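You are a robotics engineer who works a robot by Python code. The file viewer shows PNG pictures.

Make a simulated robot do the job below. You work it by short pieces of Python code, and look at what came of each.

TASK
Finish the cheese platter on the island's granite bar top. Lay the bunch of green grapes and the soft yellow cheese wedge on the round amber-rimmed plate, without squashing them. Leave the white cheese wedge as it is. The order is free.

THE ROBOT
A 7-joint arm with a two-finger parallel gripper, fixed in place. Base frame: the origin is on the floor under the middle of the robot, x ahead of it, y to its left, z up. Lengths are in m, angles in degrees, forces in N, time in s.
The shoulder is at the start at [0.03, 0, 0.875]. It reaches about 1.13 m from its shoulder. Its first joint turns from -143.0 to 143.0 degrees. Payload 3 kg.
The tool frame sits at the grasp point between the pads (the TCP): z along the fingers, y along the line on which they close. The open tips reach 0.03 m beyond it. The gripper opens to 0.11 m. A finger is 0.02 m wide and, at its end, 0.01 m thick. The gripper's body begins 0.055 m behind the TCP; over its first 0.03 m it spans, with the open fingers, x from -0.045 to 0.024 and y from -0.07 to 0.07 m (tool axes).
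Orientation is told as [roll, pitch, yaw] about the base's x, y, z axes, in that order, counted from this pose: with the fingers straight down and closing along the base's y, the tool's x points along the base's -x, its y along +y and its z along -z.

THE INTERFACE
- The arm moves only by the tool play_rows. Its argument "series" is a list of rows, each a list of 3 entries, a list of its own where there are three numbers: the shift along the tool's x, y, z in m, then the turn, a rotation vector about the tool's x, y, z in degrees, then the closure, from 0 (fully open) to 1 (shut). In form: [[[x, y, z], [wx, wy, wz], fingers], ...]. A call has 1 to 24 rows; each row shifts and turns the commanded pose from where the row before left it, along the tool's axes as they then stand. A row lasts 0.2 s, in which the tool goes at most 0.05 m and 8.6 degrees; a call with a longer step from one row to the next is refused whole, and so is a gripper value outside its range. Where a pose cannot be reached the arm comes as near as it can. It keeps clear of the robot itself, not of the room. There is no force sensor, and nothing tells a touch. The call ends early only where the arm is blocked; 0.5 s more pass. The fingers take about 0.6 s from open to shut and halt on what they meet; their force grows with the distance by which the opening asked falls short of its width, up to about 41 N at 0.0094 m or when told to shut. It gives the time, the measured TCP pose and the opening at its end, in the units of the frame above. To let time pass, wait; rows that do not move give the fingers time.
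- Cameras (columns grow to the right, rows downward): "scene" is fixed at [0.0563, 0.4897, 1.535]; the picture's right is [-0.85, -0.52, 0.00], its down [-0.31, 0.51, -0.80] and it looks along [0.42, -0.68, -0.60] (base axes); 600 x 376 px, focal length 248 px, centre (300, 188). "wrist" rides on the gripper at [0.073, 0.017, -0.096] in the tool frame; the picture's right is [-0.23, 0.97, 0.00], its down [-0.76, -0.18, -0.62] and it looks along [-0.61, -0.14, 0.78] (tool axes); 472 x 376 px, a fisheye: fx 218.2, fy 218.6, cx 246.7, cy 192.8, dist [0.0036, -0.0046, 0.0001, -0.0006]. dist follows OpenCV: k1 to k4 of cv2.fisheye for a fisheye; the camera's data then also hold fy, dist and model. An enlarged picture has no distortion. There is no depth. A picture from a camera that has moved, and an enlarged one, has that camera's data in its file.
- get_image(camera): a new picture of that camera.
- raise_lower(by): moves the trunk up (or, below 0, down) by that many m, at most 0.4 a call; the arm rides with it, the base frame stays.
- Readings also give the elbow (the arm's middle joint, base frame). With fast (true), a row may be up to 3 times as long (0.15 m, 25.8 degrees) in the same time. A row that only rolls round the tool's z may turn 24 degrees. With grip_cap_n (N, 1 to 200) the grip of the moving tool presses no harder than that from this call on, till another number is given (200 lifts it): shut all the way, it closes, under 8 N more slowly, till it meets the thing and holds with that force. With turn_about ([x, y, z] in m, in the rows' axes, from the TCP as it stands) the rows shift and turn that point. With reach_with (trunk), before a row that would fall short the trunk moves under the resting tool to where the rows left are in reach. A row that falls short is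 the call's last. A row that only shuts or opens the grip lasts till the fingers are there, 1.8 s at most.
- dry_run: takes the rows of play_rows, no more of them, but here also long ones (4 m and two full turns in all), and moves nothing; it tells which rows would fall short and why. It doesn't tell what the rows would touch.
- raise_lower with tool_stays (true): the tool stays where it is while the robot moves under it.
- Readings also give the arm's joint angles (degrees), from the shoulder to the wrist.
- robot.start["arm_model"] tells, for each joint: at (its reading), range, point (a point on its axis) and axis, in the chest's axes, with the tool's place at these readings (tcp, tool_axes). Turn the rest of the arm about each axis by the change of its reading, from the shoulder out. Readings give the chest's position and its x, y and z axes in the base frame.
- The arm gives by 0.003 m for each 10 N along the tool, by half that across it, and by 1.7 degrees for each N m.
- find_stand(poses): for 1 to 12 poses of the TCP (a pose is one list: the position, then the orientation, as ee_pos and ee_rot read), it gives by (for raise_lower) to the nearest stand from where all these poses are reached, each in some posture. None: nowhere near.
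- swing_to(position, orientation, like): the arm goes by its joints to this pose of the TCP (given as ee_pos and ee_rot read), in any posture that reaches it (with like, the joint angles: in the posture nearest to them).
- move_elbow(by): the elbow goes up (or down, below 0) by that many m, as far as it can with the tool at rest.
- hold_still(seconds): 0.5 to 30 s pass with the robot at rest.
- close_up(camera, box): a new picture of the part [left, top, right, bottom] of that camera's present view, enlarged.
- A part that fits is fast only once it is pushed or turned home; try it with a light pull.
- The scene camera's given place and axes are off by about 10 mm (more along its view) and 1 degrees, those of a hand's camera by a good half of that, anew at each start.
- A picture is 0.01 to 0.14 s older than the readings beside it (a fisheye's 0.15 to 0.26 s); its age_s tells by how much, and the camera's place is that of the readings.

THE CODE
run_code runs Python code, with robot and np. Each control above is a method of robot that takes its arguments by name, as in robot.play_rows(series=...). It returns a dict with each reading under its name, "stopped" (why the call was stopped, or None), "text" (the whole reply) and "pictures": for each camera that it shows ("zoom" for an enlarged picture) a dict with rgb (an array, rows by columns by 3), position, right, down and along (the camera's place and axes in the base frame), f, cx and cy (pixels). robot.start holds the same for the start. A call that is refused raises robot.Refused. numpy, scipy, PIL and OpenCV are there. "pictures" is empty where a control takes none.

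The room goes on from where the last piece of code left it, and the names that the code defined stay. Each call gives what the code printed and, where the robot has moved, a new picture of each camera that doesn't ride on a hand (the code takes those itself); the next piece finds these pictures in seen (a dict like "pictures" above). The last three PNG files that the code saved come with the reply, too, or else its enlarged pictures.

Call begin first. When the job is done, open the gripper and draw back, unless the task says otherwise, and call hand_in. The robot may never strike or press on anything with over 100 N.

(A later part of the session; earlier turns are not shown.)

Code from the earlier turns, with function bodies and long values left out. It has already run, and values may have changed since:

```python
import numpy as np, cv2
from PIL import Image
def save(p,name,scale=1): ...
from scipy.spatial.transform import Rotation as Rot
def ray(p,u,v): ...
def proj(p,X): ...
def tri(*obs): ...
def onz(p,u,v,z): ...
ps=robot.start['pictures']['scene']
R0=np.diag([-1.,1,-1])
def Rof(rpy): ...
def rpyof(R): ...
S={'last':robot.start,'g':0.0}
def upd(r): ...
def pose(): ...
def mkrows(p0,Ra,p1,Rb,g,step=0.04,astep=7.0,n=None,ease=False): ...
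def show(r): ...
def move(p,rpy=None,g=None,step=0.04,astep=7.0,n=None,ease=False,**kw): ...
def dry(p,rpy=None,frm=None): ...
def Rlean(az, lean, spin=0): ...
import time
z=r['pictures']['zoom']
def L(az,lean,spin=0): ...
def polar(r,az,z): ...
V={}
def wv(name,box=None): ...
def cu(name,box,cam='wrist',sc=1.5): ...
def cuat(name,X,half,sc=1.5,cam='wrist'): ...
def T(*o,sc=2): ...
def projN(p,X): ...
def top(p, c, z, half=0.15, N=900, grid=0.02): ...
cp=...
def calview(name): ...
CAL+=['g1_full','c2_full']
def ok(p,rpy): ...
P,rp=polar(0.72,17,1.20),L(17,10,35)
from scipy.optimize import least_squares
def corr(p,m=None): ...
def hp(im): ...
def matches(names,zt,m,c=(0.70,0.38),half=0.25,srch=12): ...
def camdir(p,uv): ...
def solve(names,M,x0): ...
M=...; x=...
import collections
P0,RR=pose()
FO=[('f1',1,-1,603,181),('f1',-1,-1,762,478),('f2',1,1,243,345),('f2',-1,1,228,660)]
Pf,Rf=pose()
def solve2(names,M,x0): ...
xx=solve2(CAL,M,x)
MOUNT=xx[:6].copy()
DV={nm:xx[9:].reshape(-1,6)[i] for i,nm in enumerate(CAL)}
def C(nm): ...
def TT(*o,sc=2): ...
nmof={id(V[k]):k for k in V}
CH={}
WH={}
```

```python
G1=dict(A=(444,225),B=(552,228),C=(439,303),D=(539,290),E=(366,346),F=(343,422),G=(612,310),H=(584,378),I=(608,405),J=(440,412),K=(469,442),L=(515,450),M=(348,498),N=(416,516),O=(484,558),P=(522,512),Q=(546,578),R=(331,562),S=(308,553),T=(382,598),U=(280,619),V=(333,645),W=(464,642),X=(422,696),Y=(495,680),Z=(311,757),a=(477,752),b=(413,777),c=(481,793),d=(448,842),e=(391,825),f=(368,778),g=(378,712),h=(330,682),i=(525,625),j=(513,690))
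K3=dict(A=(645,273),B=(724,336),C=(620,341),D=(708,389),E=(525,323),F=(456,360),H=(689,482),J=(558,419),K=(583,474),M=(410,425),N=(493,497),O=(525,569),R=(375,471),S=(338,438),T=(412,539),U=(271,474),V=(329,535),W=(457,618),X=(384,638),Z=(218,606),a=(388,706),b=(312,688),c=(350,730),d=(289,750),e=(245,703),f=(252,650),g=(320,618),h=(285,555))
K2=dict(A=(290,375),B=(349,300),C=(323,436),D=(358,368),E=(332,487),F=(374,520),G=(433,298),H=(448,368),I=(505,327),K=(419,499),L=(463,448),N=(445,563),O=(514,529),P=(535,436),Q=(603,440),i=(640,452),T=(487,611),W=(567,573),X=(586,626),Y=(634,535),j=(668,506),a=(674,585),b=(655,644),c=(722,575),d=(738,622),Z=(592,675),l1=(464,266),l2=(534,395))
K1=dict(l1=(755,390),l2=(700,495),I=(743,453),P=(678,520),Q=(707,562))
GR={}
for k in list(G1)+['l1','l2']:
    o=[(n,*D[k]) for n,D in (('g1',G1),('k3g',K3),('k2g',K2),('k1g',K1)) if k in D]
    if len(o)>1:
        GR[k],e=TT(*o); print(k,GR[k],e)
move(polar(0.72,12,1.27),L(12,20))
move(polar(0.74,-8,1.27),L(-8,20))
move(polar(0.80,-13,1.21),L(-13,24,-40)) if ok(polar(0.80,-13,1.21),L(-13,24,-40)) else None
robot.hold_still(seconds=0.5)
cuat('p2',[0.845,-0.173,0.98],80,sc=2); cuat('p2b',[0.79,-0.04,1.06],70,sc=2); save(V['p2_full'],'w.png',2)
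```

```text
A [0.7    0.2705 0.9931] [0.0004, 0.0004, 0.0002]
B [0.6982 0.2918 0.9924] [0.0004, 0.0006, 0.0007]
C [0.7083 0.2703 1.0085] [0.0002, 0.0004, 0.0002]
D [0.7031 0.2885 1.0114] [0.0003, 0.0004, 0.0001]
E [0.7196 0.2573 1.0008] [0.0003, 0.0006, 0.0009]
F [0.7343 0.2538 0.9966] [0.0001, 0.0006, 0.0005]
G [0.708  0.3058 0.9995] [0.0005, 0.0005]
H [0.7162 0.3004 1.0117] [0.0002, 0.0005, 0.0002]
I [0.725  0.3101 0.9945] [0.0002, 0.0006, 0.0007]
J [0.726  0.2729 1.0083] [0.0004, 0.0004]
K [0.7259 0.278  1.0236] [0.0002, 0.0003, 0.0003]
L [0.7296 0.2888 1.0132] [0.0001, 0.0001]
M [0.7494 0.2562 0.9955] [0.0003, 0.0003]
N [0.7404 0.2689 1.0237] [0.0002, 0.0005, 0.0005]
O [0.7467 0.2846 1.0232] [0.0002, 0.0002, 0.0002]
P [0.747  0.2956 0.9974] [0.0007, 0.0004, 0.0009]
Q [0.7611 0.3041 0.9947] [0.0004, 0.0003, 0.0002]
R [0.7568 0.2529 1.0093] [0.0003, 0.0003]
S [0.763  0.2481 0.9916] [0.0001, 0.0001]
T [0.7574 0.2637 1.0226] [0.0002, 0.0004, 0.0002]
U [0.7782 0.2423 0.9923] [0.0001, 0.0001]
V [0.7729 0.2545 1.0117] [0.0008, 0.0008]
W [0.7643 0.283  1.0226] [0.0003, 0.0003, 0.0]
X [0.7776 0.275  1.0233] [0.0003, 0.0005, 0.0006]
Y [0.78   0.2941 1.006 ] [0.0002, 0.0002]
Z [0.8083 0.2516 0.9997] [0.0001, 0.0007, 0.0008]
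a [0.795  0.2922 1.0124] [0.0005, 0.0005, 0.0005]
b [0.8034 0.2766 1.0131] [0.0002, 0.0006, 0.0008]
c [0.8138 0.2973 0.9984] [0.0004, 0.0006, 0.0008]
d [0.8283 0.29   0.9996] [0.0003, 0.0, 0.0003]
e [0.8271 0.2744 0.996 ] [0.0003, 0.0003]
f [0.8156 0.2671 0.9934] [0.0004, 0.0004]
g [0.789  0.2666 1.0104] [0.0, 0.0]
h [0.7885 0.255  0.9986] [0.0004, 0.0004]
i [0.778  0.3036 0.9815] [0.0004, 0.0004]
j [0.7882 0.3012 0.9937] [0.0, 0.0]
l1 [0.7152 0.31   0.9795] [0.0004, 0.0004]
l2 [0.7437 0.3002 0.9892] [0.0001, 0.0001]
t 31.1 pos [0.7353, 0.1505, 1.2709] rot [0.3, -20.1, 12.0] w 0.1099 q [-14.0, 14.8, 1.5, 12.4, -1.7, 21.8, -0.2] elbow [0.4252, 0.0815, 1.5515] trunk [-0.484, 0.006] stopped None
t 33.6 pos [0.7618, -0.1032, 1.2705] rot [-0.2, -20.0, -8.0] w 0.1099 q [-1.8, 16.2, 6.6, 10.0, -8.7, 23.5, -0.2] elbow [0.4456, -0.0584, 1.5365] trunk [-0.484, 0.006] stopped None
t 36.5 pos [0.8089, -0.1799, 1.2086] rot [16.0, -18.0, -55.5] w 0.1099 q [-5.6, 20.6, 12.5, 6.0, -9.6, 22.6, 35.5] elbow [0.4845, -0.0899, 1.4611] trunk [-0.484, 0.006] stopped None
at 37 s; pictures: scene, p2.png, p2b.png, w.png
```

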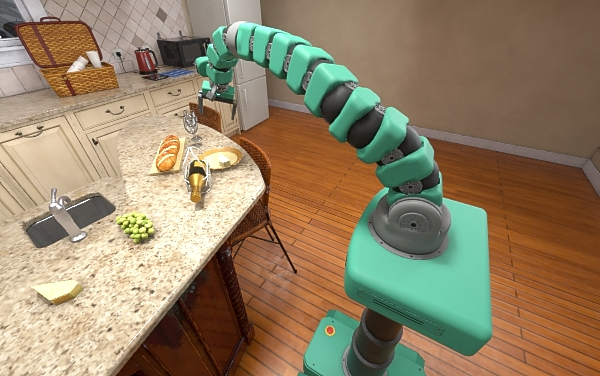

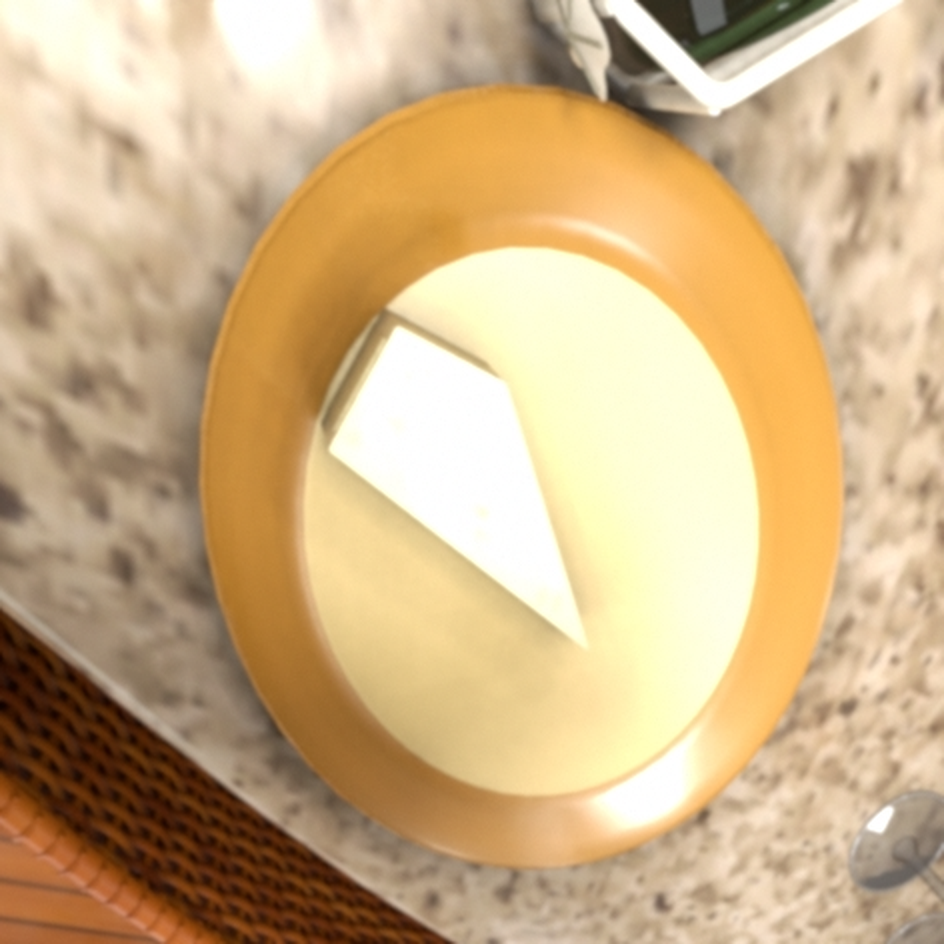

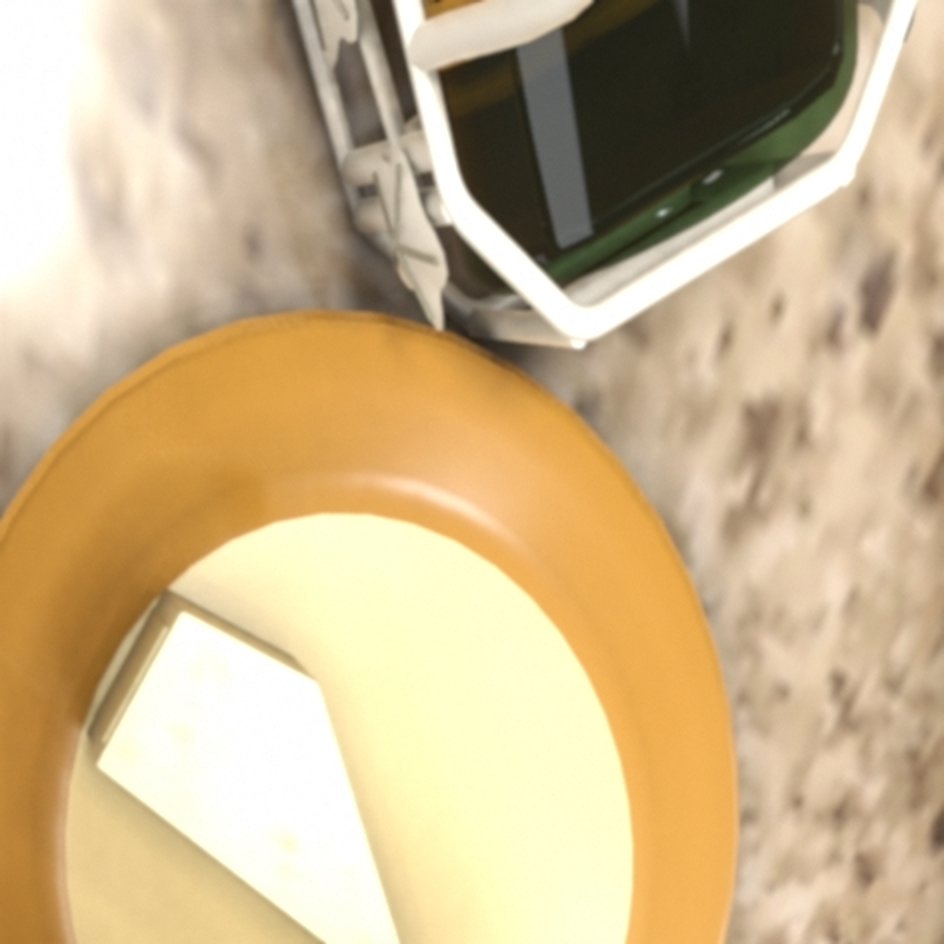

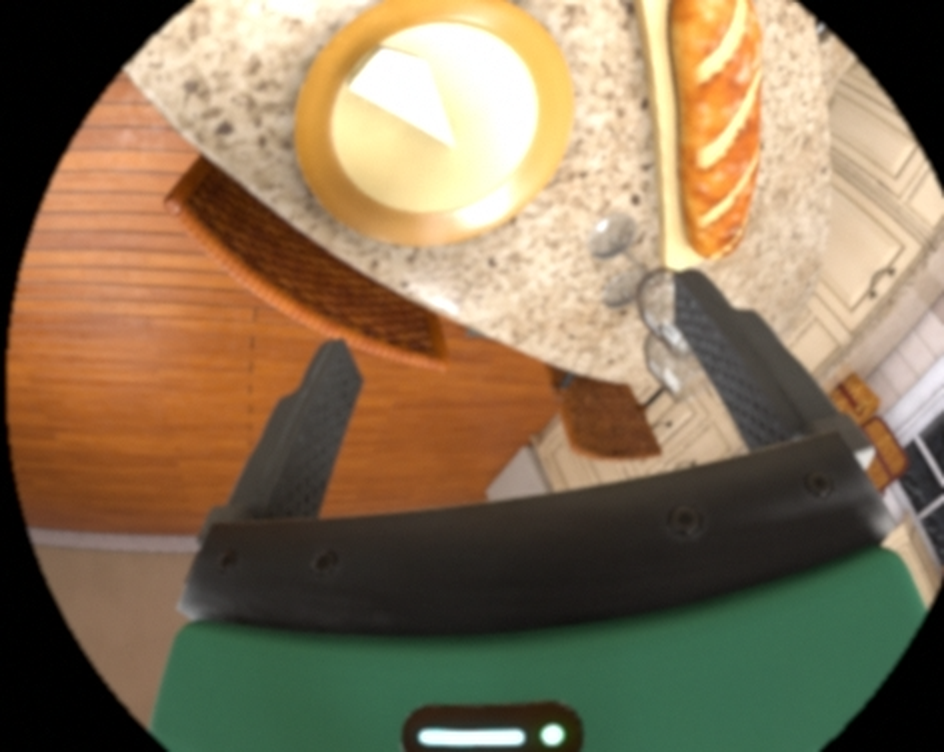

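```python
inner={'a1':[(219,590),(250,465),(330,375),(470,330),(600,372),(668,465),(686,550),(660,660),(570,765),(440,811),(300,771),(240,695)],
'b1':[(139,660),(160,580),(220,510),(310,478),(370,510),(380,550),(345,635),(280,700),(210,724),(160,706)],
'p2':[(530,246),(440,266),(306,520),(320,630),(400,750),(530,796),(660,750),(740,640),(760,530),(735,405),(660,297)]}
outer={'a1':[(133,590),(165,440),(260,310),(475,220),(600,245),(720,350),(777,520),(750,650),(640,802),(425,885),(280,845),(170,730)],
'b1':[(106,660),(135,560),(220,462),(340,411),(410,430),(445,510),(400,630),(300,725),(200,757),(130,728)],
'p2':[(510,85),(370,125),(245,270),(199,470),(235,660),(350,805),(530,868),(700,810),(805,665),(843,490),(800,290),(690,152)]}
def fitc(D,x0):
    R=[ray(C(n),(u+.5)/2-.5,(v+.5)/2-.5) for n in D for u,v in D[n]]
    def res(x): return [np.linalg.norm((o+d*(x[2]-o[2])/d[2])[:2]-x[:2])-x[3] for o,d in R]
    s=least_squares(res,x0); print(s.x.round(4),np.std(s.fun).round(4)); return s.x
PI=fitc(inner,[0.845,-0.17,0.98,0.073]); PO=fitc(outer,[0.845,-0.17,0.99,0.1])
for k,o in {'tip':(('a1',449,695),('b1',251,668),('p2',589,652)),'nr':(('a1',401,392),('b1',290,505),('p2',329,449)),'nl':(('a1',522,377),('b1',354,500),('p2',396,325)),'mid':(('a1',556,481),('b1',346,555),('p2',506,383)),
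  'bc':(('a1',817,495),('b1',502,560),('p2b',582,328)),'bc0':(('a1',812,392),('b1',521,510),('p2b',455,200)),'bc2':(('b1',549,588),('a2',160,714)),'root':(('a1',848,330),('b1',567,467),('p2b',425,48)),'leaf':(('a1',760,416),('b1',470,515),('p2b',441,330))}.items():
    WH[k],e=TT(*o); print(k,WH[k],e)
# hand outriggers from start picture
for nm,(u,v) in {'g_far':(205,240),'g_low':(300,312),'g_lowfar':(235,300),'g_top':(270,178),'cam_l':(507,290),'cam_r':(568,285),'cam_b':(535,318),'cam_t':(535,256)}.items():
    o,d=ray(z,u/1.5,v/1.5); yy=0.111 if nm[0]=='g' else 0.128
    X=o+d*(yy-o[1])/d[1]; print(nm,(R0.T@(X-np.array([0.4677,0.1108,1.2697]))).round(3))
print('glass1 base',onz(C('az'),493/1.5,154/1.5,0.972),'glass2',onz(C('az'),447/1.5,237/1.5,0.972))
print('glass1 top',tri((C('az'),530/1.5,358/1.5),(C('p2_full'),672/2,305/2)))
```

```text
[ 0.8446 -0.1739  0.9787  0.0732] 0.0012
[ 0.8433 -0.1735  0.9917  0.0971] 0.0011
tip [ 0.8529 -0.181   1.0063] [0.0016, 0.001, 0.0022]
nr [ 0.7732 -0.1607  1.0046] [0.0012, 0.0011, 0.0018]
nl [ 0.7836 -0.1323  1.0063] [0.0013, 0.0002, 0.0014]
mid [ 0.8103 -0.1317  1.0046] [0.0012, 0.0012, 0.0016]
bc [ 0.829  -0.0732  1.0338] [0.0012, 0.0006, 0.0016]
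bc0 [ 0.8073 -0.0718  1.0315] [0.0021, 0.0014, 0.0015]
bc2 [ 0.8647 -0.0365  1.0266] [0.0004, 0.0004]
root [ 0.7971 -0.0628  1.0336] [0.0017, 0.0003, 0.002]
leaf [ 0.8143 -0.0809  1.0134] [0.0021, 0.0015, 0.002]
g_far [-0.273  0.    -0.067]
g_low [-0.185  0.    -0.032]
g_lowfar [-0.26   0.    -0.026]
g_top [-0.175  0.    -0.12 ]
cam_l [ 0.036  0.017 -0.092]
cam_r [ 0.08   0.017 -0.102]
cam_b [ 0.054  0.017 -0.08 ]
cam_t [ 0.06   0.017 -0.114]
glass1 base [ 1.0556 -0.2175  0.972 ] glass2 [ 1.1204 -0.2737  0.972 ]
glass1 top (array([ 0.9329, -0.1848,  1.1676]), [0.0147, 0.0147])
at 37 s; pictures: none, as the robot has not moved
```

```python
def tri_tool(obs):
    A=np.zeros((3,3)); b=np.zeros(3); rs=[]
    for P,rp,uv in obs:
        o,d=ray(ps,*uv); R=Rof(rp); o=R.T@(o-np.array(P)); d=R.T@d; rs.append((o,d))
        M_=np.eye(3)-np.outer(d,d); A+=M_; b+=M_@o
    X=np.linalg.solve(A,b); return X.round(3),[round(float(np.linalg.norm(np.cross(X-o,d))),3) for o,d in rs]
print('green',tri_tool([((0.4677,0.1108,1.2697),(0,0,0),(171,95)),((0.7309,-0.1615,1.2804),(-0.1,-22.1,-12.9),(199,51)),((0.7233,0.2632,1.2377),(-0.1,-15.1,20.7),(38,108)),((0.7185,0.2114,1.1999),(-6,-7.9,52.4),(79,131))]))
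o,d=ray(C('az'),530/1.5,358/1.5); t=(1.0556-o[0])/d[0]; print('glass top',o+d*t)
# near handle: points in a2 matched to the curve in b1 and the scene zoom
ha2=[(117,630),(140,665),(175,684),(230,688),(290,665),(345,612),(378,550),(389,490),(378,430),(345,378),(305,359),(265,355)]
hb1=np.array([(567,467),(610,492),(660,517),(720,528),(800,530),(870,522),(940,511)],float)
hz=np.array([(394,266),(380,230),(362,195),(335,168),(300,155),(282,160),(281,175),(300,212),(335,252),(365,295),(385,330),(393,362)],float)
def dcurve(p,Pts):
    best=1e9
    for a,b in zip(Pts[:-1],Pts[1:]):
        t=np.clip((p-a)@(b-a)/((b-a)@(b-a)),0,1); best=min(best,np.linalg.norm(p-a-t*(b-a)))
    return best
HND=[]
for u,v in ha2:
    o,d=ray(C('a2'),u/2,v/2); zs=np.arange(1.0,1.2,0.001)
    Xs=[o+d*(zz-o[2])/d[2] for zz in zs]
    e1=[dcurve(proj(C('b1'),X)*2,hb1) for X in Xs]
    print((u,v),Xs[int(np.argmin(e1))].round(3),round(min(e1),1))
im,f=top(C('a'),[0.76,-0.02],1.034,0.15); Image.fromarray(im).save('top.png')
t=time.time()
for P in ([0.87,-0.14,1.015],[0.85,-0.22,1.025],[0.72,0.50,1.005]):
    az0=np.degrees(np.arctan2(P[1],P[0]-.03))
    for dl in (-60,-45,-30,-15,0,15,30,45,60):
        got=None
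        for lean in (10,14,18,22,26,30,35,40,45):
            if robot.find_stand(poses=[P+L(az0+dl,lean)]).get('by') is not None: got=lean;break
        print(P,'az',round(az0+dl),'dl',dl,'min lean',got)
print(time.time()-t)
```

```text
green (array([-0.084,  0.071, -0.111]), [0.001, 0.007, 0.004, 0.006])
glass top [ 1.0556     -0.21823353  1.11592673]
(117, 630) [ 0.8   -0.06   1.035] 0.2
(140, 665) [ 0.801 -0.059  1.072] 0.4
(175, 684) [ 0.804 -0.049  1.095] 0.0
(230, 688) [ 0.801 -0.034  1.118] 1.5
(290, 665) [0.877 0.042 1.02 ] 0.1
(345, 612) [0.874 0.078 1.   ] 68.0
(378, 550) [0.847 0.087 1.   ] 144.4
(389, 490) [0.82  0.084 1.   ] 233.7
(378, 430) [0.792 0.071 1.   ] 342.4
(345, 378) [0.766 0.052 1.   ] 440.1
(305, 359) [0.752 0.034 1.   ] 473.2
(265, 355) [0.743 0.017 1.   ] 479.8
[0.87, -0.14, 1.015] az -69 dl -60 min lean None
[0.87, -0.14, 1.015] az -54 dl -45 min lean 30
[0.87, -0.14, 1.015] az -39 dl -30 min lean 22
[0.87, -0.14, 1.015] az -24 dl -15 min lean 22
[0.87, -0.14, 1.015] az -9 dl 0 min lean 22
[0.87, -0.14, 1.015] az 6 dl 15 min lean 22
[0.87, -0.14, 1.015] az 21 dl 30 min lean 22
[0.87, -0.14, 1.015] az 36 dl 45 min lean 30
[0.87, -0.14, 1.015] az 51 dl 60 min lean None
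[0.85, -0.22, 1.025] az -75 dl -60 min lean None
[0.85, -0.22, 1.025] az -60 dl -45 min lean 30
[0.85, -0.22, 1.025] az -45 dl -30 min lean 22
[0.85, -0.22, 1.025] az -30 dl -15 min lean 22
[0.85, -0.22, 1.025] az -15 dl 0 min lean 18
[0.85, -0.22, 1.025] az 0 dl 15 min lean 22
[0.85, -0.22, 1.025] az 15 dl 30 min lean 22
[0.85, -0.22, 1.025] az 30 dl 45 min lean 30
[0.85, -0.22, 1.025] az 45 dl 60 min lean None
[0.72, 0.5, 1.005] az -24 dl -60 min lean None
[0.72, 0.5, 1.005] az -9 dl -45 min lean 30
[0.72, 0.5, 1.005] az 6 dl -30 min lean 26
[0.72, 0.5, 1.005] az 21 dl -15 min lean 22
[0.72, 0.5, 1.005] az 36 dl 0 min lean 22
[0.72, 0.5, 1.005] az 51 dl 15 min lean 22
[0.72, 0.5, 1.005] az 66 dl 30 min lean 26
[0.72, 0.5, 1.005] az 81 dl 45 min lean 30
[0.72, 0.5, 1.005] az 96 dl 60 min lean None
21.326664686203003
at 37 s; pictures: scene, top.png
```

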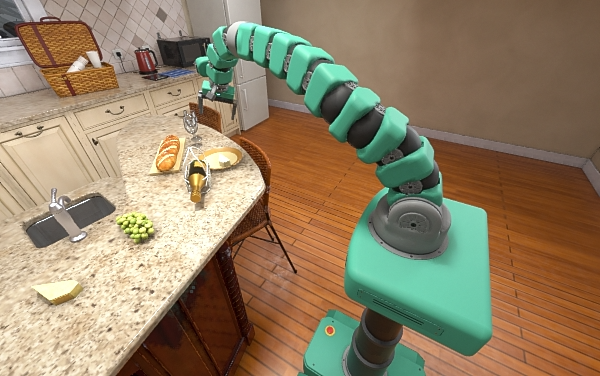

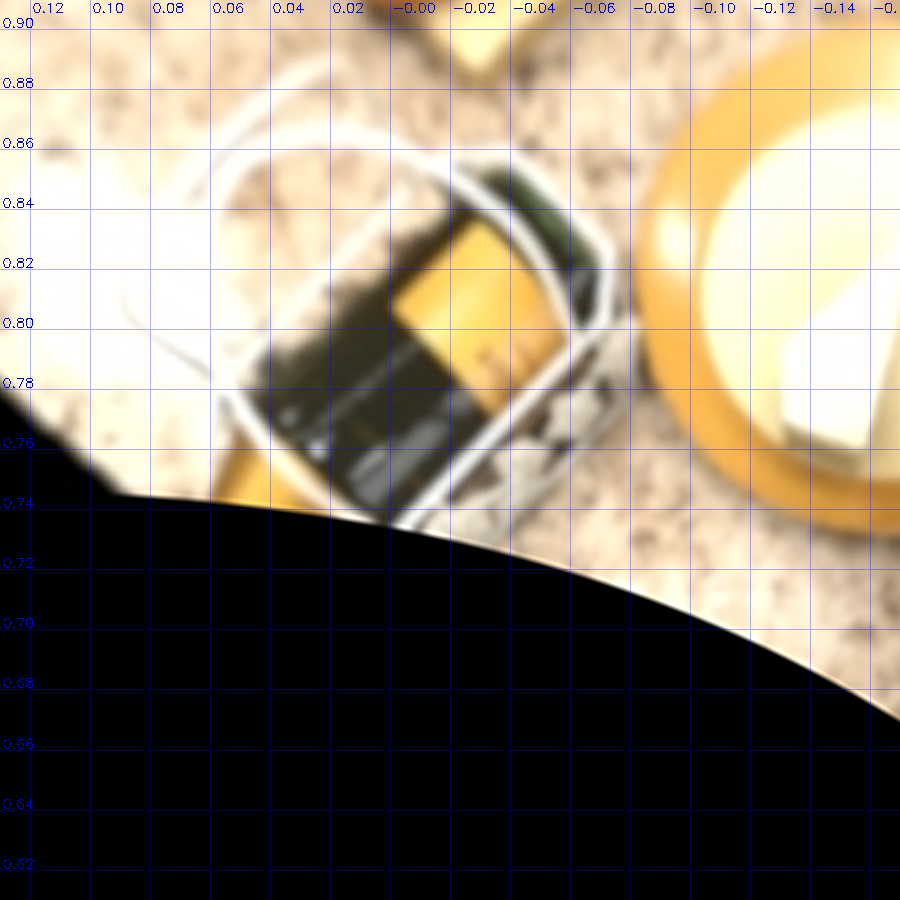

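```python
from scipy.optimize import differential_evolution
PC=np.array([0.8443,-0.1738]); ZP=0.9787
WP=np.array([[0.854,-0.1805],[0.8108,-0.1311],[0.7841,-0.1317],[0.7735,-0.1602]]); WTOP=1.004
YP=np.array([CH[k][:2] for k in ('tip','Lmid','Lnear','Rnear','Rmid')])
def cent(P):
    x,y=P[:,0],P[:,1]; c=x*np.roll(y,-1)-np.roll(x,-1)*y; A=c.sum()/2
    return np.array([((x+np.roll(x,-1))*c).sum(),((y+np.roll(y,-1))*c).sum()])/(6*A),A
YC,YA=cent(YP); print('yellow centroid',YC,YA)
GP=np.array(list(GR.values())); GC=GP.mean(0); print('grape mean',GC)
def sd_poly(P,X):
    A=P; B=np.roll(P,-1,0); E=B-A; D=X[:,None,:2]-A[None]
    t=np.clip((D*E).sum(-1)/(E*E).sum(-1),0,1); d=np.linalg.norm(D-t[...,None]*E,axis=-1).min(1)
    cr=E[None,:,0]*D[...,1]-E[None,:,1]*D[...,0]
    ins=(cr>0).all(1)|(cr<0).all(1)
    return np.where(ins,-d,d)
def sd_prism(P,ztop,X):
    a=sd_poly(P,X); b=X[:,2]-ztop
    return np.where((a>0)&(b>0),np.hypot(a,b),np.maximum(a,b))
def plate_h(X):
    r=np.linalg.norm(X[:,:2]-PC,axis=1)
    return np.where(r>0.1,0.97,np.interp(r,[0.0732,0.097],[ZP,0.9925]))
def dens(pts,step=0.004):
    pts=np.array(pts,float); out=[]
    for a,b in zip(pts[:-1],pts[1:]):
        n=int(np.ceil(np.linalg.norm(b-a)/step)); out+= [a+(b-a)*i/n for i in range(n)]
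    return np.array(out+[pts[-1]])
BK=np.vstack([dens([(0.70,0.035,1.045),(0.798,-0.062,1.034),(0.807,-0.072,1.033),(0.829,-0.073,1.033),(0.864,-0.037,1.033),(0.864,-0.015,1.033)]),
 dens([(0.798,-0.061,1.034),(0.801,-0.059,1.072),(0.804,-0.049,1.095),(0.801,-0.034,1.118),(0.79,-0.015,1.135),(0.77,0.002,1.138),(0.745,0.015,1.12),(0.728,0.012,1.085),(0.725,0.005,1.04)]),dens([(0.8143,-0.081,1.013),(0.8,-0.07,1.0)])])
def sd_box(X,lo,hi):
    q=np.maximum(np.array(lo)-X,X-np.array(hi)); return np.linalg.norm(np.maximum(q,0),axis=1)+np.minimum(q.max(1),0)
def hand_sd(Xw,P,R,w):
    X=(Xw-P)@R
    d=[sd_box(X,(-.045,-.07,-.085),(.024,.07,-.055)),sd_box(X,(-.04,-.06,-.115),(.035,.06,-.085)),sd_box(X,(-.05,-.05,-.27),(.05,.05,-.115)),
       np.linalg.norm(X-[.078,.018,-.104],axis=1)-.026,np.linalg.norm(X-[-.084,.071,-.111],axis=1)-.047,
       sd_box(X,(-.011,w/2,-.055),(.011,w/2+.016,.03)),sd_box(X,(-.011,-w/2-.016,-.055),(.011,-w/2,.03))]
    return np.array([a.min() for a in d])-0.002
def fing_pts(P,R,w):
    pts=[(x,s*(w/2+t),z) for s in(-1,1) for x in (-.01,-.005,0,.005,.01) for z,th in ((.03,.010),(.024,.010),(.018,.010),(.012,.010),(.006,.014),(0,.015)) for t in (0,th/2,th)]
    return P+np.array(pts)@R.T
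def rot2(a): a=np.radians(a); return np.array([[np.cos(a),-np.sin(a)],[np.sin(a),np.cos(a)]])
def unit(a): return np.array([np.cos(np.radians(a)),np.sin(np.radians(a))])
# yellow grasps: (centre of contact, yaw, width)
T_,Lm,Ln,Rn,Rm=YP
def ang(v): return np.degrees(np.arctan2(v[1],v[0]))
a1_=ang(T_-Rm); n1=unit(a1_+90); w1=(Lm-Rm)@n1
a2_=ang(T_-Lm); n2=unit(a2_+90); w2=(Lm-Rm)@n2
YG={'vf':(Lm-n1*w1/2,a1_,w1),'par':(Rm+n2*w2/2,a2_,w2)}; print(YG)
def tcp_for(cxy,yaw,lean,zsurf,tiph,zc):
    # finger centre line passes through cxy at height zsurf+zc; lowest tip corner tiph above zsurf
    R=Rlean(yaw,lean); l=np.radians(lean); zt=zsurf+tiph+0.03*np.cos(l)+0.01*np.sin(l)
    return np.r_[cxy-unit(yaw)*(zt-zsurf-zc)*np.tan(l),zt],R
def evalY(x,gk,lean=24,tiph=0.008,verbose=False):
    c=PC+x[:2]; Rz=rot2(x[2]); P=(YP-YC)@Rz.T+c
    g,yaw,w=YG[gk]; gc=(g-YC)@Rz.T+c
    tp,R=tcp_for(gc,yaw+x[2],lean,ZP,tiph,0.018)
    F=fing_pts(tp,R,w+0.006); Pd=dens(np.vstack([P,P[:1]]),0.005)
    o=dict(white=min(sd_poly(WP,Pd).min(),sd_poly(P,WP).min()),fwhite=sd_prism(WP,WTOP,F).min(),fplate=(F[:,2]-plate_h(F)).min(),basket=hand_sd(BK,tp,R,w+0.006).min(),rmax=np.linalg.norm(P-PC,axis=1).max(),yaw=yaw+x[2])
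    return o,P,tp,R
GG=(np.array([0.759,0.276]),0.0,0.075)
def evalG(x,YPl,lean=22,tiph=0.013):
    c=PC+x[:2]; Rz=rot2(x[2]); X=np.c_[(GP[:,:2]-GC[:2])@Rz.T+c,GP[:,2]-0.97+ZP]
    g,yaw,w=GG; gc=(g-GC[:2])@Rz.T+c
    tp,R=tcp_for(gc,yaw+x[2],lean,ZP,tiph,0.026); F=fing_pts(tp,R,w+0.006)
    o=dict(white=sd_prism(WP,WTOP,X).min()-0.0095,yel=sd_prism(YPl,WTOP,X).min()-0.0095,fwhite=sd_prism(WP,WTOP,F).min(),fyel=sd_prism(YPl,WTOP,F).min(),fplate=(F[:,2]-plate_h(F)).min(),basket=hand_sd(BK,tp,R,w+0.006).min(),rmax=np.linalg.norm(X[:,:2]-PC,axis=1).max()+0.0095,rc=np.linalg.norm(x[:2]),sink=(X[:,2]-0.0095-plate_h(X)).min())
    return o,X,tp,R
def draw(items,name):
    im,f=top(C('a1'),[0.84,-0.16],0.98,0.14)
    cv2.polylines(im,[np.array([f(*p) for p in WP])],True,(255,0,255),1)
    for p in BK: cv2.circle(im,f(*p[:2]),2,(255,0,0),-1)
    for kind,D in items:
        if kind=='poly': cv2.polylines(im,[np.array([f(*p[:2]) for p in D])],True,(200,100,0),2)
        if kind=='gr':
            for p in D: cv2.circle(im,f(*p[:2]),int(0.0095*900/0.28),(0,150,0) if p[2]>1.008 else (0,60,0),1)
        if kind=='pts':
            for p in D:
                if p[2]<WTOP+0.002: cv2.circle(im,f(*p[:2]),2,(0,0,0),-1)
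    Image.fromarray(im).save(name)
pen=lambda v,m:max(0,m-v)
SOL={}
for gk in ('vf','par'):
    def cost(x):
        y,P,_,_=evalY(x[:3],gk); g,_,_,_=evalG(x[3:],P)
        return 5*(pen(y['white'],.006)+pen(y['fwhite'],.004)+pen(y['fplate'],.001)+pen(y['basket'],.008)+pen(g['white'],.006)+pen(g['yel'],.003)+pen(g['fwhite'],.003)+pen(g['fyel'],.003)+pen(g['basket'],.008))+1.5*max(y['rmax'],.073)+0.5*g['rmax']+0.7*g['rc']
    y0=YG[gk][1]
    s=differential_evolution(cost,[(-.02,.07),(-.01,.07),(-45-y0,28-y0),(-.04,.05),(-.075,-.02),(-40,30)],maxiter=60,popsize=12,seed=1,polish=False,tol=1e-4)
    y,P,tp,R=evalY(s.x[:3],gk); g,X,tg,Rg=evalG(s.x[3:],P); SOL[gk]=s.x
    print(gk,s.fun,s.x.round(4)); print({k:round(float(v),4) for k,v in y.items()}); print({k:round(float(v),4) for k,v in g.items()})
    draw([('poly',P),('gr',X),('pts',fing_pts(tp,R,YG[gk][2]+.006)),('pts',fing_pts(tg,Rg,GG[2]+.006))],gk+'.png')
```

```text
yellow centroid [0.72370024 0.5040986 ] 0.0031345299999999965
grape mean [0.75745    0.27886842 1.0035    ]
{'vf': (array([0.71842539, 0.50693591]), np.float64(41.10952300218617), np.float64(0.048746409904905086)), 'par': (array([0.7121956, 0.4983841]), np.float64(4.171170361689211), np.float64(0.055114194541171176))}
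vf 0.2088293041746257 [ 2.73000e-02  3.32000e-02 -6.21111e+01 -2.19000e-02 -5.10000e-02
 -1.40482e+01]
{'white': 0.0094, 'fwhite': 0.004, 'fplate': 0.0018, 'basket': 0.008, 'rmax': 0.0794, 'yaw': -21.0015}
{'white': 0.01, 'yel': 0.041, 'fwhite': 0.003, 'fyel': 0.0284, 'fplate': -0.0008, 'basket': 0.0819, 'rmax': 0.1017, 'rc': 0.0555, 'sink': 0.0}
par 0.24403182101484022 [ 4.45000e-02 -9.80000e-03  2.36371e+01 -3.43000e-02 -5.31000e-02
 -2.74438e+01]
{'white': 0.0062, 'fwhite': 0.0051, 'fplate': 0.006, 'basket': 0.0628, 'rmax': 0.0965, 'yaw': 27.8082}
{'white': 0.0062, 'yel': 0.0032, 'fwhite': 0.0074, 'fyel': 0.0144, 'fplate': 0.013, 'basket': 0.0782, 'rmax': 0.1102, 'rc': 0.0632, 'sink': 0.0}
at 37 s; pictures: vf.png, par.png
```

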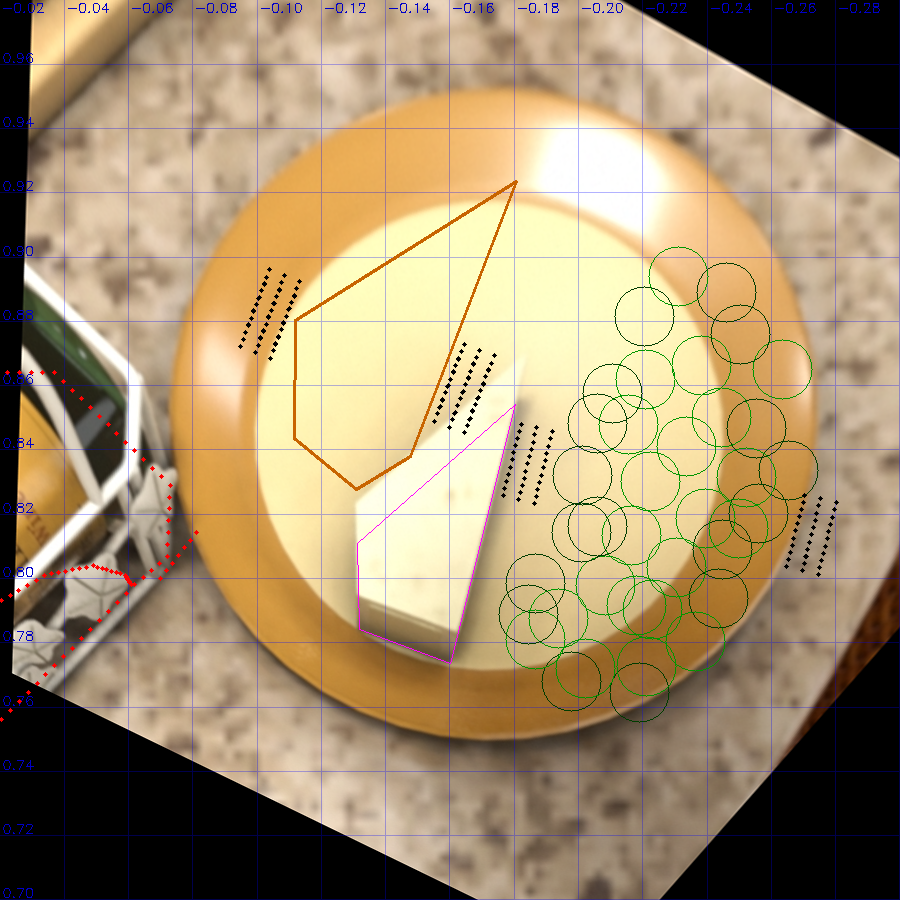

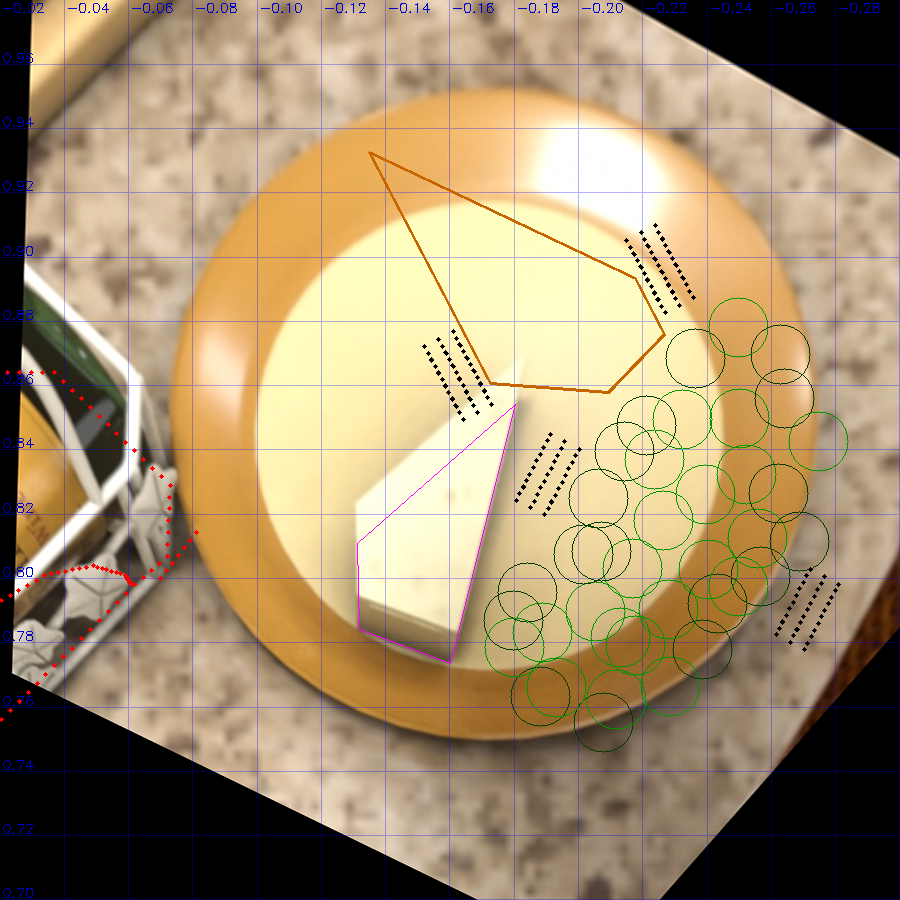

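```python
def G(w): return float(np.clip(1-w/0.11,0,1))
g,yaw,w=YG['vf']; LEANY=24
tpY,RY=tcp_for(g,yaw,LEANY,0.970,0.008,0.018); print(tpY,rpyof(RY))
move(polar(0.74,-8,1.27),L(-8,20))
move(polar(0.72,12,1.27),L(12,20))
move(polar(0.78,35,1.15),L(38,24),g=G(0.075))
pre=tpY-RY[:,2]*0.06
print(ok(pre,rpyof(RY)),ok(tpY,rpyof(RY)))
move(pre,rpyof(RY),step=0.025)
robot.hold_still(seconds=0.5)
p=cuat('y1',np.r_[YC,0.985],80,sc=2)
def overlay(nm,polys,sc=2,out=None,m=None):
    im=np.array(Image.open(nm+'.png'))
    for P,col,closed in polys:
        pts=np.array([(proj(C(nm),X)+.5)*sc-.5 for X in P])
        cv2.polylines(im,[np.round(pts).astype(np.int32)],closed,col,1,cv2.LINE_AA)
    Image.fromarray(im).save(out or nm+'.png')
def padrect(P,R,w,s): return P+np.array([(.01,s*w/2,.03),(-.01,s*w/2,.03),(-.01,s*(w/2+.01),.03),(.01,s*(w/2+.01),.03)])@R.T
P_,R_=pose()
overlay('y1',[(np.c_[YP,np.full(5,0.9955)],(255,0,0),True)]+[(padrect(tpY,RY,0.075,s),(0,0,255),True) for s in (-1,1)]+[(padrect(P_,R_,S['last']['grip_width'],s),(0,255,0),True) for s in (-1,1)])
```

```text
[0.71122183 0.50064973 1.00947373] [ 3.18055468e-15 -2.40000000e+01  4.11095230e+01]
t 38.9 pos [0.763, -0.1019, 1.2698] rot [-0.2, -19.9, -8.0] w 0.1099 q [-2.8, 16.3, 7.2, 9.8, -9.5, 23.6, -0.2] elbow [0.4478, -0.0539, 1.5339] trunk [-0.484, 0.006] stopped None
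t 40.8 pos [0.7339, 0.1472, 1.2708] rot [-0.3, -20.2, 11.9] w 0.1099 q [-13.6, 14.8, 1.1, 12.6, -2.0, 21.7, 0.2] elbow [0.4227, 0.0844, 1.5512] trunk [-0.484, 0.006] stopped None
t 43.7 pos [0.6683, 0.4481, 1.1492] rot [0.5, -24.1, 37.9] w 0.075 q [-27.8, 19.2, -5.0, 11.9, 7.8, 16.8, -4.3] elbow [0.4115, 0.2596, 1.4582] trunk [-0.484, 0.006] stopped None
True True
t 45.0 pos [0.6916, 0.484, 1.0664] rot [-0.2, -23.7, 41.2] w 0.075 q [-27.1, 24.2, -6.0, 7.8, 5.2, 17.3, -4.2] elbow [0.4447, 0.2844, 1.3712] trunk [-0.484, 0.006] stopped None
at 46 s; pictures: scene, y1.png
```

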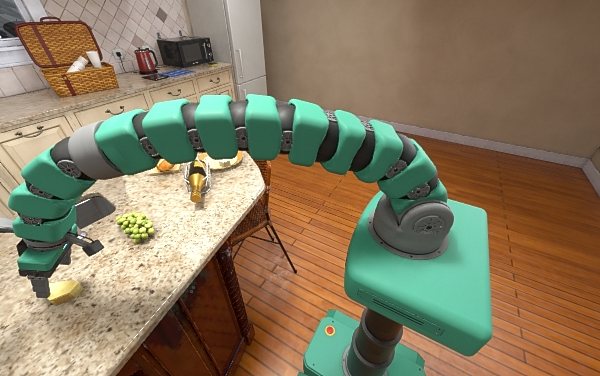

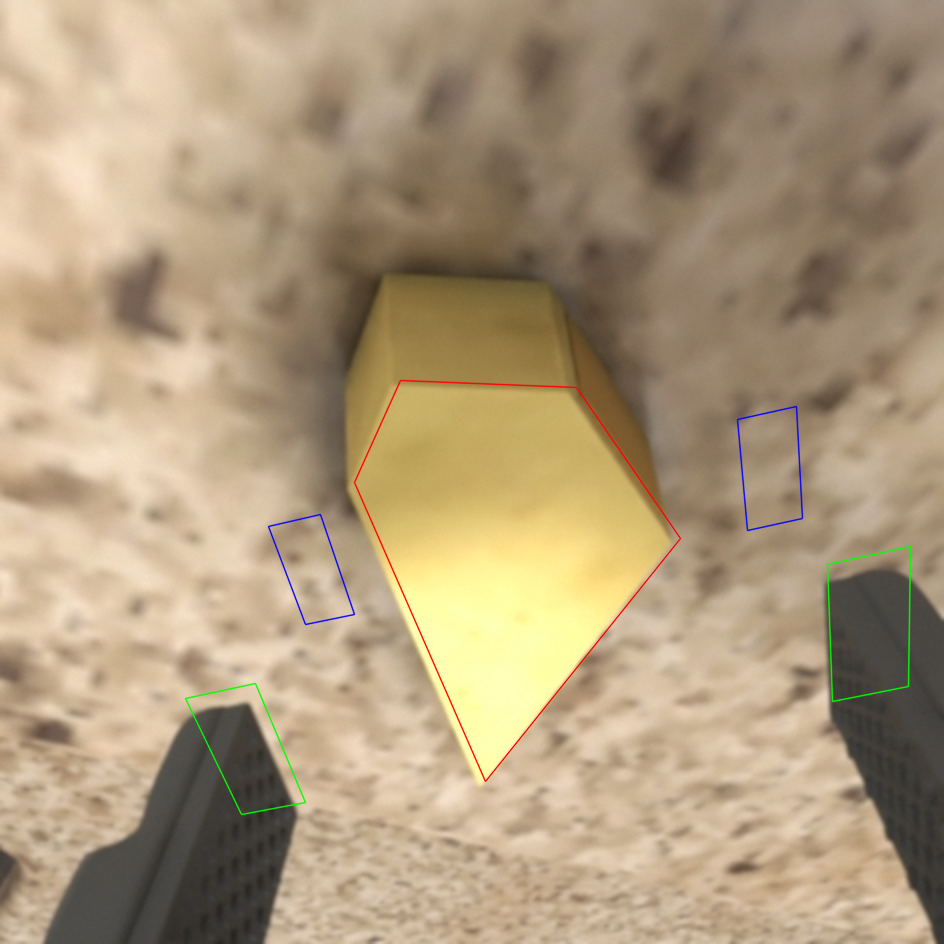

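```python
def rest(t=0.5):
    r=upd(robot.hold_still(seconds=t)); show(r); return r
rest()
move(tpY-RY[:,2]*0.012,rpyof(RY),step=0.01); rest()
move(tpY,rpyof(RY),step=0.004); rest()
print(tpY)
cuat('y2',np.r_[YC,0.985],105,sc=2)
P_,R_=pose()
overlay('y2',[(np.c_[YP,np.full(5,0.9955)],(255,0,0),True)]+[(padrect(P_,R_,S['last']['grip_width'],s),(0,255,0),True) for s in (-1,1)])
cu('s1',[0,215,130,335],cam='scene',sc=1.5)
```

```text
t 46.0 pos [0.6913, 0.484, 1.0663] rot [-0.1, -23.8, 41.1] w 0.075 q [-27.1, 24.2, -6.0, 7.8, 5.3, 17.3, -4.2] elbow [0.4447, 0.2844, 1.3712] trunk [-0.484, 0.006] stopped None
t 47.7 pos [0.7081, 0.4975, 1.0205] rot [-0.2, -24.1, 41.3] w 0.075 q [-27.3, 27.4, -5.8, 4.9, 2.8, 18.0, -3.1] elbow [0.459, 0.291, 1.3156] trunk [-0.484, 0.006] stopped None
t 48.2 pos [0.7083, 0.4974, 1.0206] rot [-0.2, -24.1, 41.3] w 0.075 q [-27.3, 27.3, -5.8, 4.9, 2.8, 18.0, -3.2] elbow [0.4608, 0.2903, 1.3157] trunk [-0.484, 0.006] stopped None
t 49.1 pos [0.7103, 0.5009, 1.0098] rot [-0.2, -24.1, 41.3] w 0.075 q [-27.4, 28.1, -5.8, 4.2, 2.2, 18.2, -2.9] elbow [0.4598, 0.2975, 1.3058] trunk [-0.484, 0.006] stopped None
t 49.6 pos [0.7103, 0.5008, 1.0098] rot [-0.2, -24.2, 41.3] w 0.075 q [-27.4, 28.1, -5.8, 4.3, 2.2, 18.2, -2.9] elbow [0.4598, 0.2975, 1.3058] trunk [-0.484, 0.006] stopped None
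[0.71122183 0.50064973 1.00947373]
at 50 s; pictures: scene, y2.png, s1.png
```

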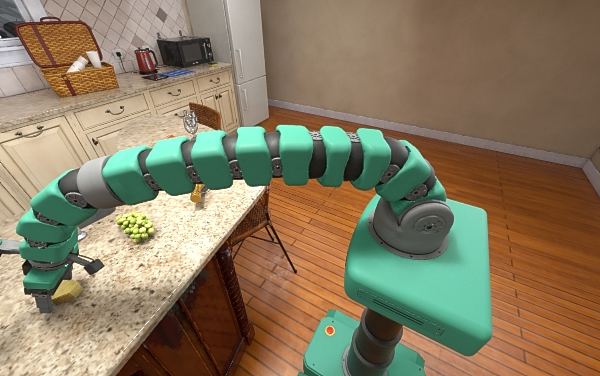

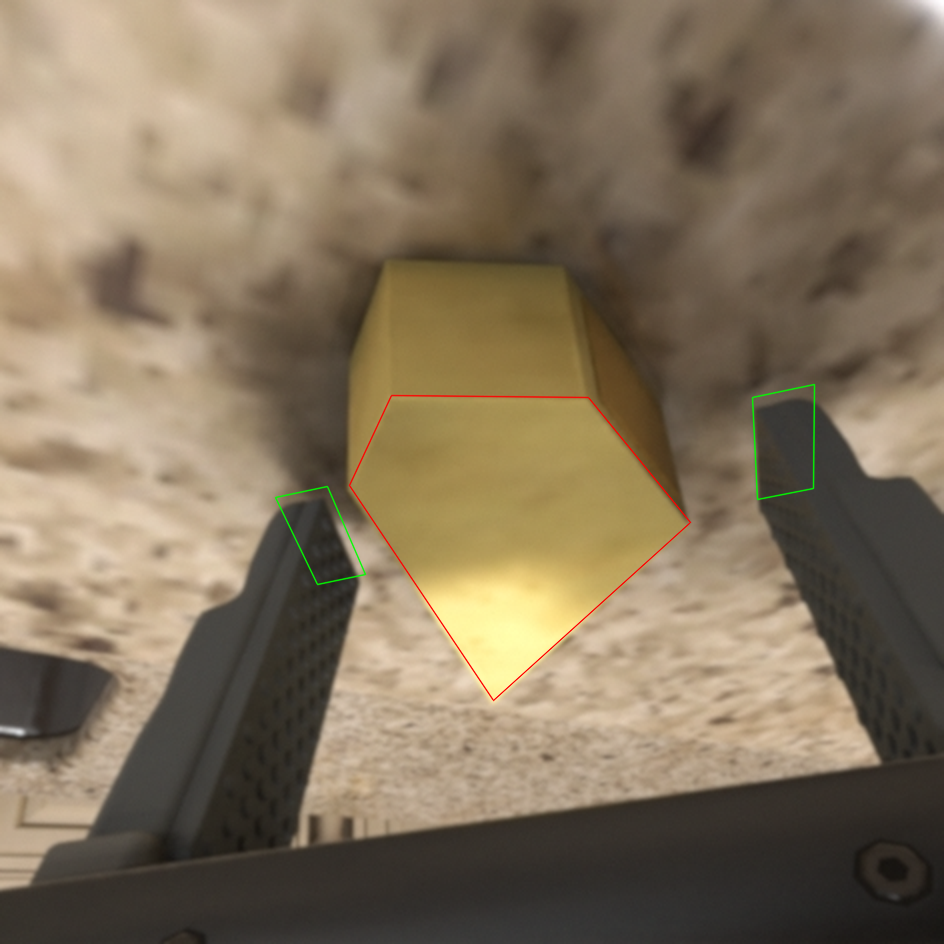

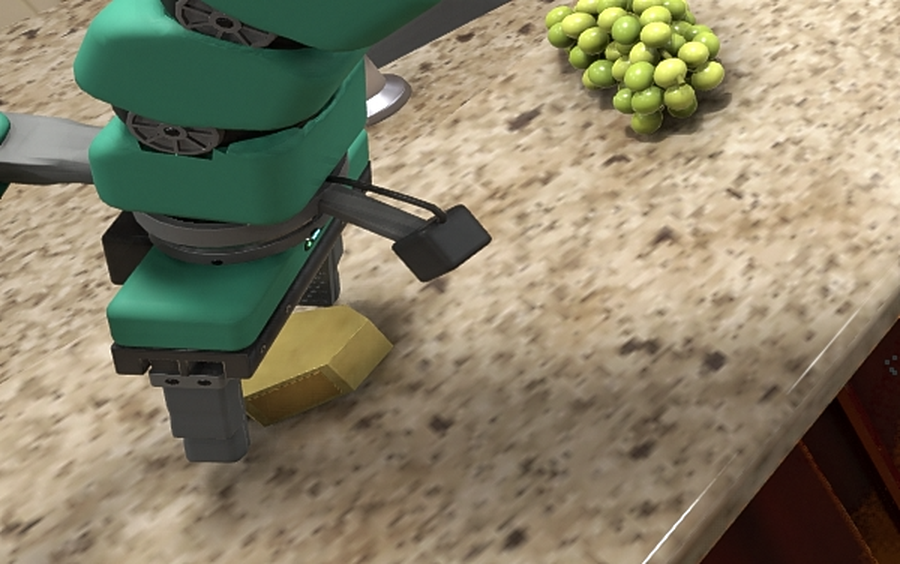

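```python
def grip(g,n=1,**kw):
    S['g']=g
    r=upd(robot.play_rows(series=[[[0,0,0],[0,0,0],float(g)]]*n,**kw)); show(r); return r
grip(G(0.058),grip_cap_n=3)
grip(1.0,grip_cap_n=3); rest(1.0)
cuat('y3',np.r_[YC,0.985],105,sc=2)
Pg,Rg=pose()
overlay('y3',[(np.c_[YP,np.full(5,0.9955)],(255,0,0),True)]+[(padrect(Pg,Rg,S['last']['grip_width'],s),(0,255,0),True) for s in (-1,1)])
```

```text
t 51.3 pos [0.7119, 0.5004, 1.0091] rot [0.0, -23.9, 41.1] w 0.0572 q [-27.5, 28.3, -5.7, 3.8, 2.2, 18.6, -2.9] elbow [0.4598, 0.2952, 1.302] trunk [-0.484, 0.006] stopped None
t 52.7 pos [0.7124, 0.5015, 1.01] rot [0.0, -24.2, 41.1] w 0.046 q [-27.3, 28.1, -5.8, 4.2, 2.3, 18.2, -3.0] elbow [0.4599, 0.2942, 1.3036] trunk [-0.484, 0.006] stopped None
t 53.7 pos [0.7124, 0.5015, 1.01] rot [0.0, -24.2, 41.1] w 0.046 q [-27.3, 28.1, -5.8, 4.1, 2.4, 18.2, -3.0] elbow [0.4623, 0.2927, 1.305] trunk [-0.484, 0.006] stopped None
at 54 s; pictures: scene, y3.png
```

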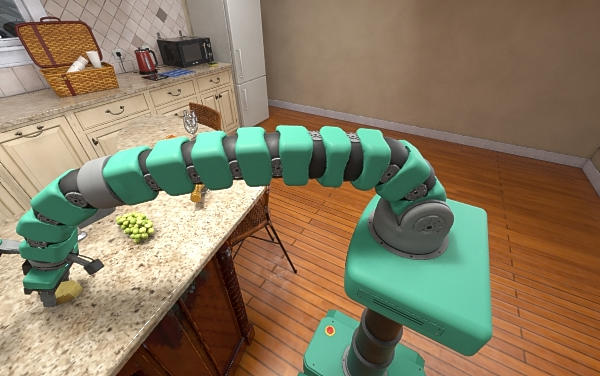

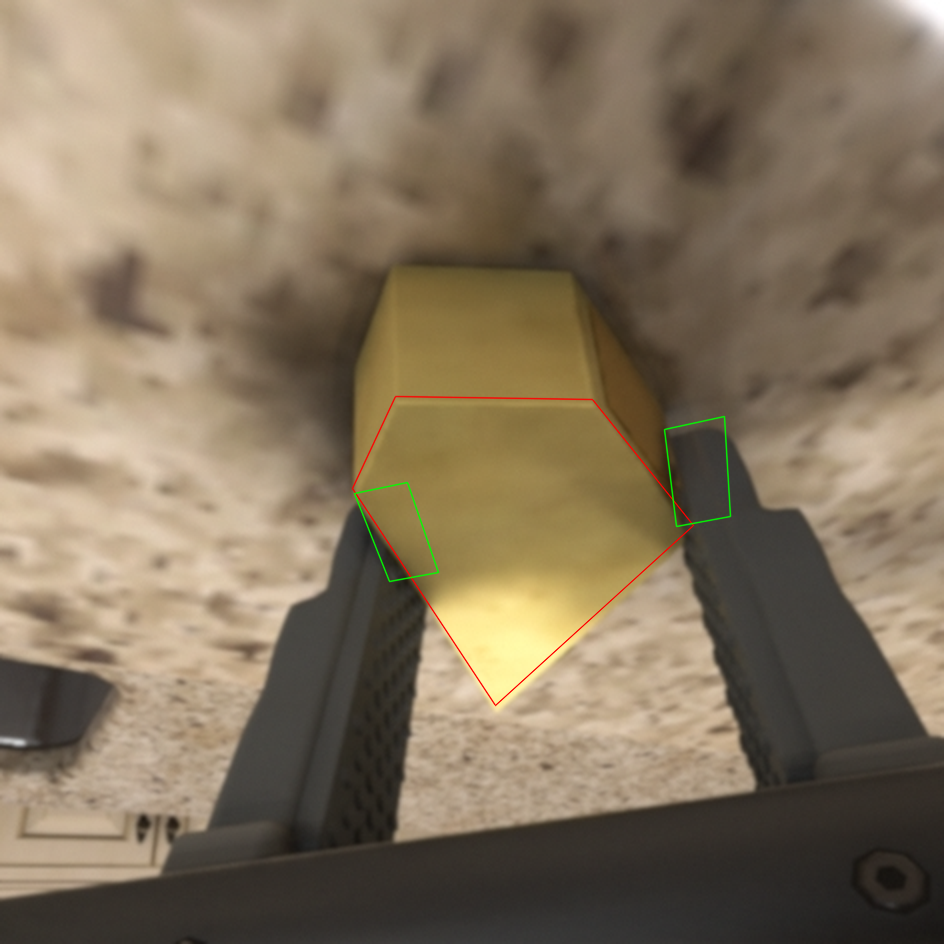

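```python
Pg=np.array([0.7118,0.501,1.0096]); Rg=Rof([0,-24.1,41.1])
YT=(np.c_[YP,np.full(5,0.9955)]-Pg)@Rg   # wedge top in tool frame
YB=(np.c_[YP,np.full(5,0.970)]-Pg)@Rg
move(Pg+[0,0,0.025],L(41.1,24),n=8,ease=True); rest(1.0)
def held(nm,half=105,extra=[]):
    P_,R_=pose(); cuat(nm,P_+R_@YT.mean(0),half,sc=2)
    overlay(nm,[(P_+YT@R_.T,(255,0,0),True),(P_+YB[1:]@R_.T,(255,0,0),False)]+extra)
held('y4')
cu('s1',[0,215,130,335],cam='scene',sc=1.5)
```

```text
t 55.5 pos [0.7111, 0.5, 1.0341] rot [0.0, -24.2, 41.1] w 0.0457 q [-27.2, 27.4, -5.8, 4.1, 2.9, 18.9, -3.1] elbow [0.4601, 0.2911, 1.3234] trunk [-0.484, 0.006] stopped None
t 56.5 pos [0.711, 0.4999, 1.0337] rot [0.0, -24.2, 41.1] w 0.0457 q [-27.2, 27.4, -5.8, 4.2, 2.9, 18.9, -3.1] elbow [0.4601, 0.2911, 1.3234] trunk [-0.484, 0.006] stopped None
at 57 s; pictures: scene, y4.png, s1.png
```

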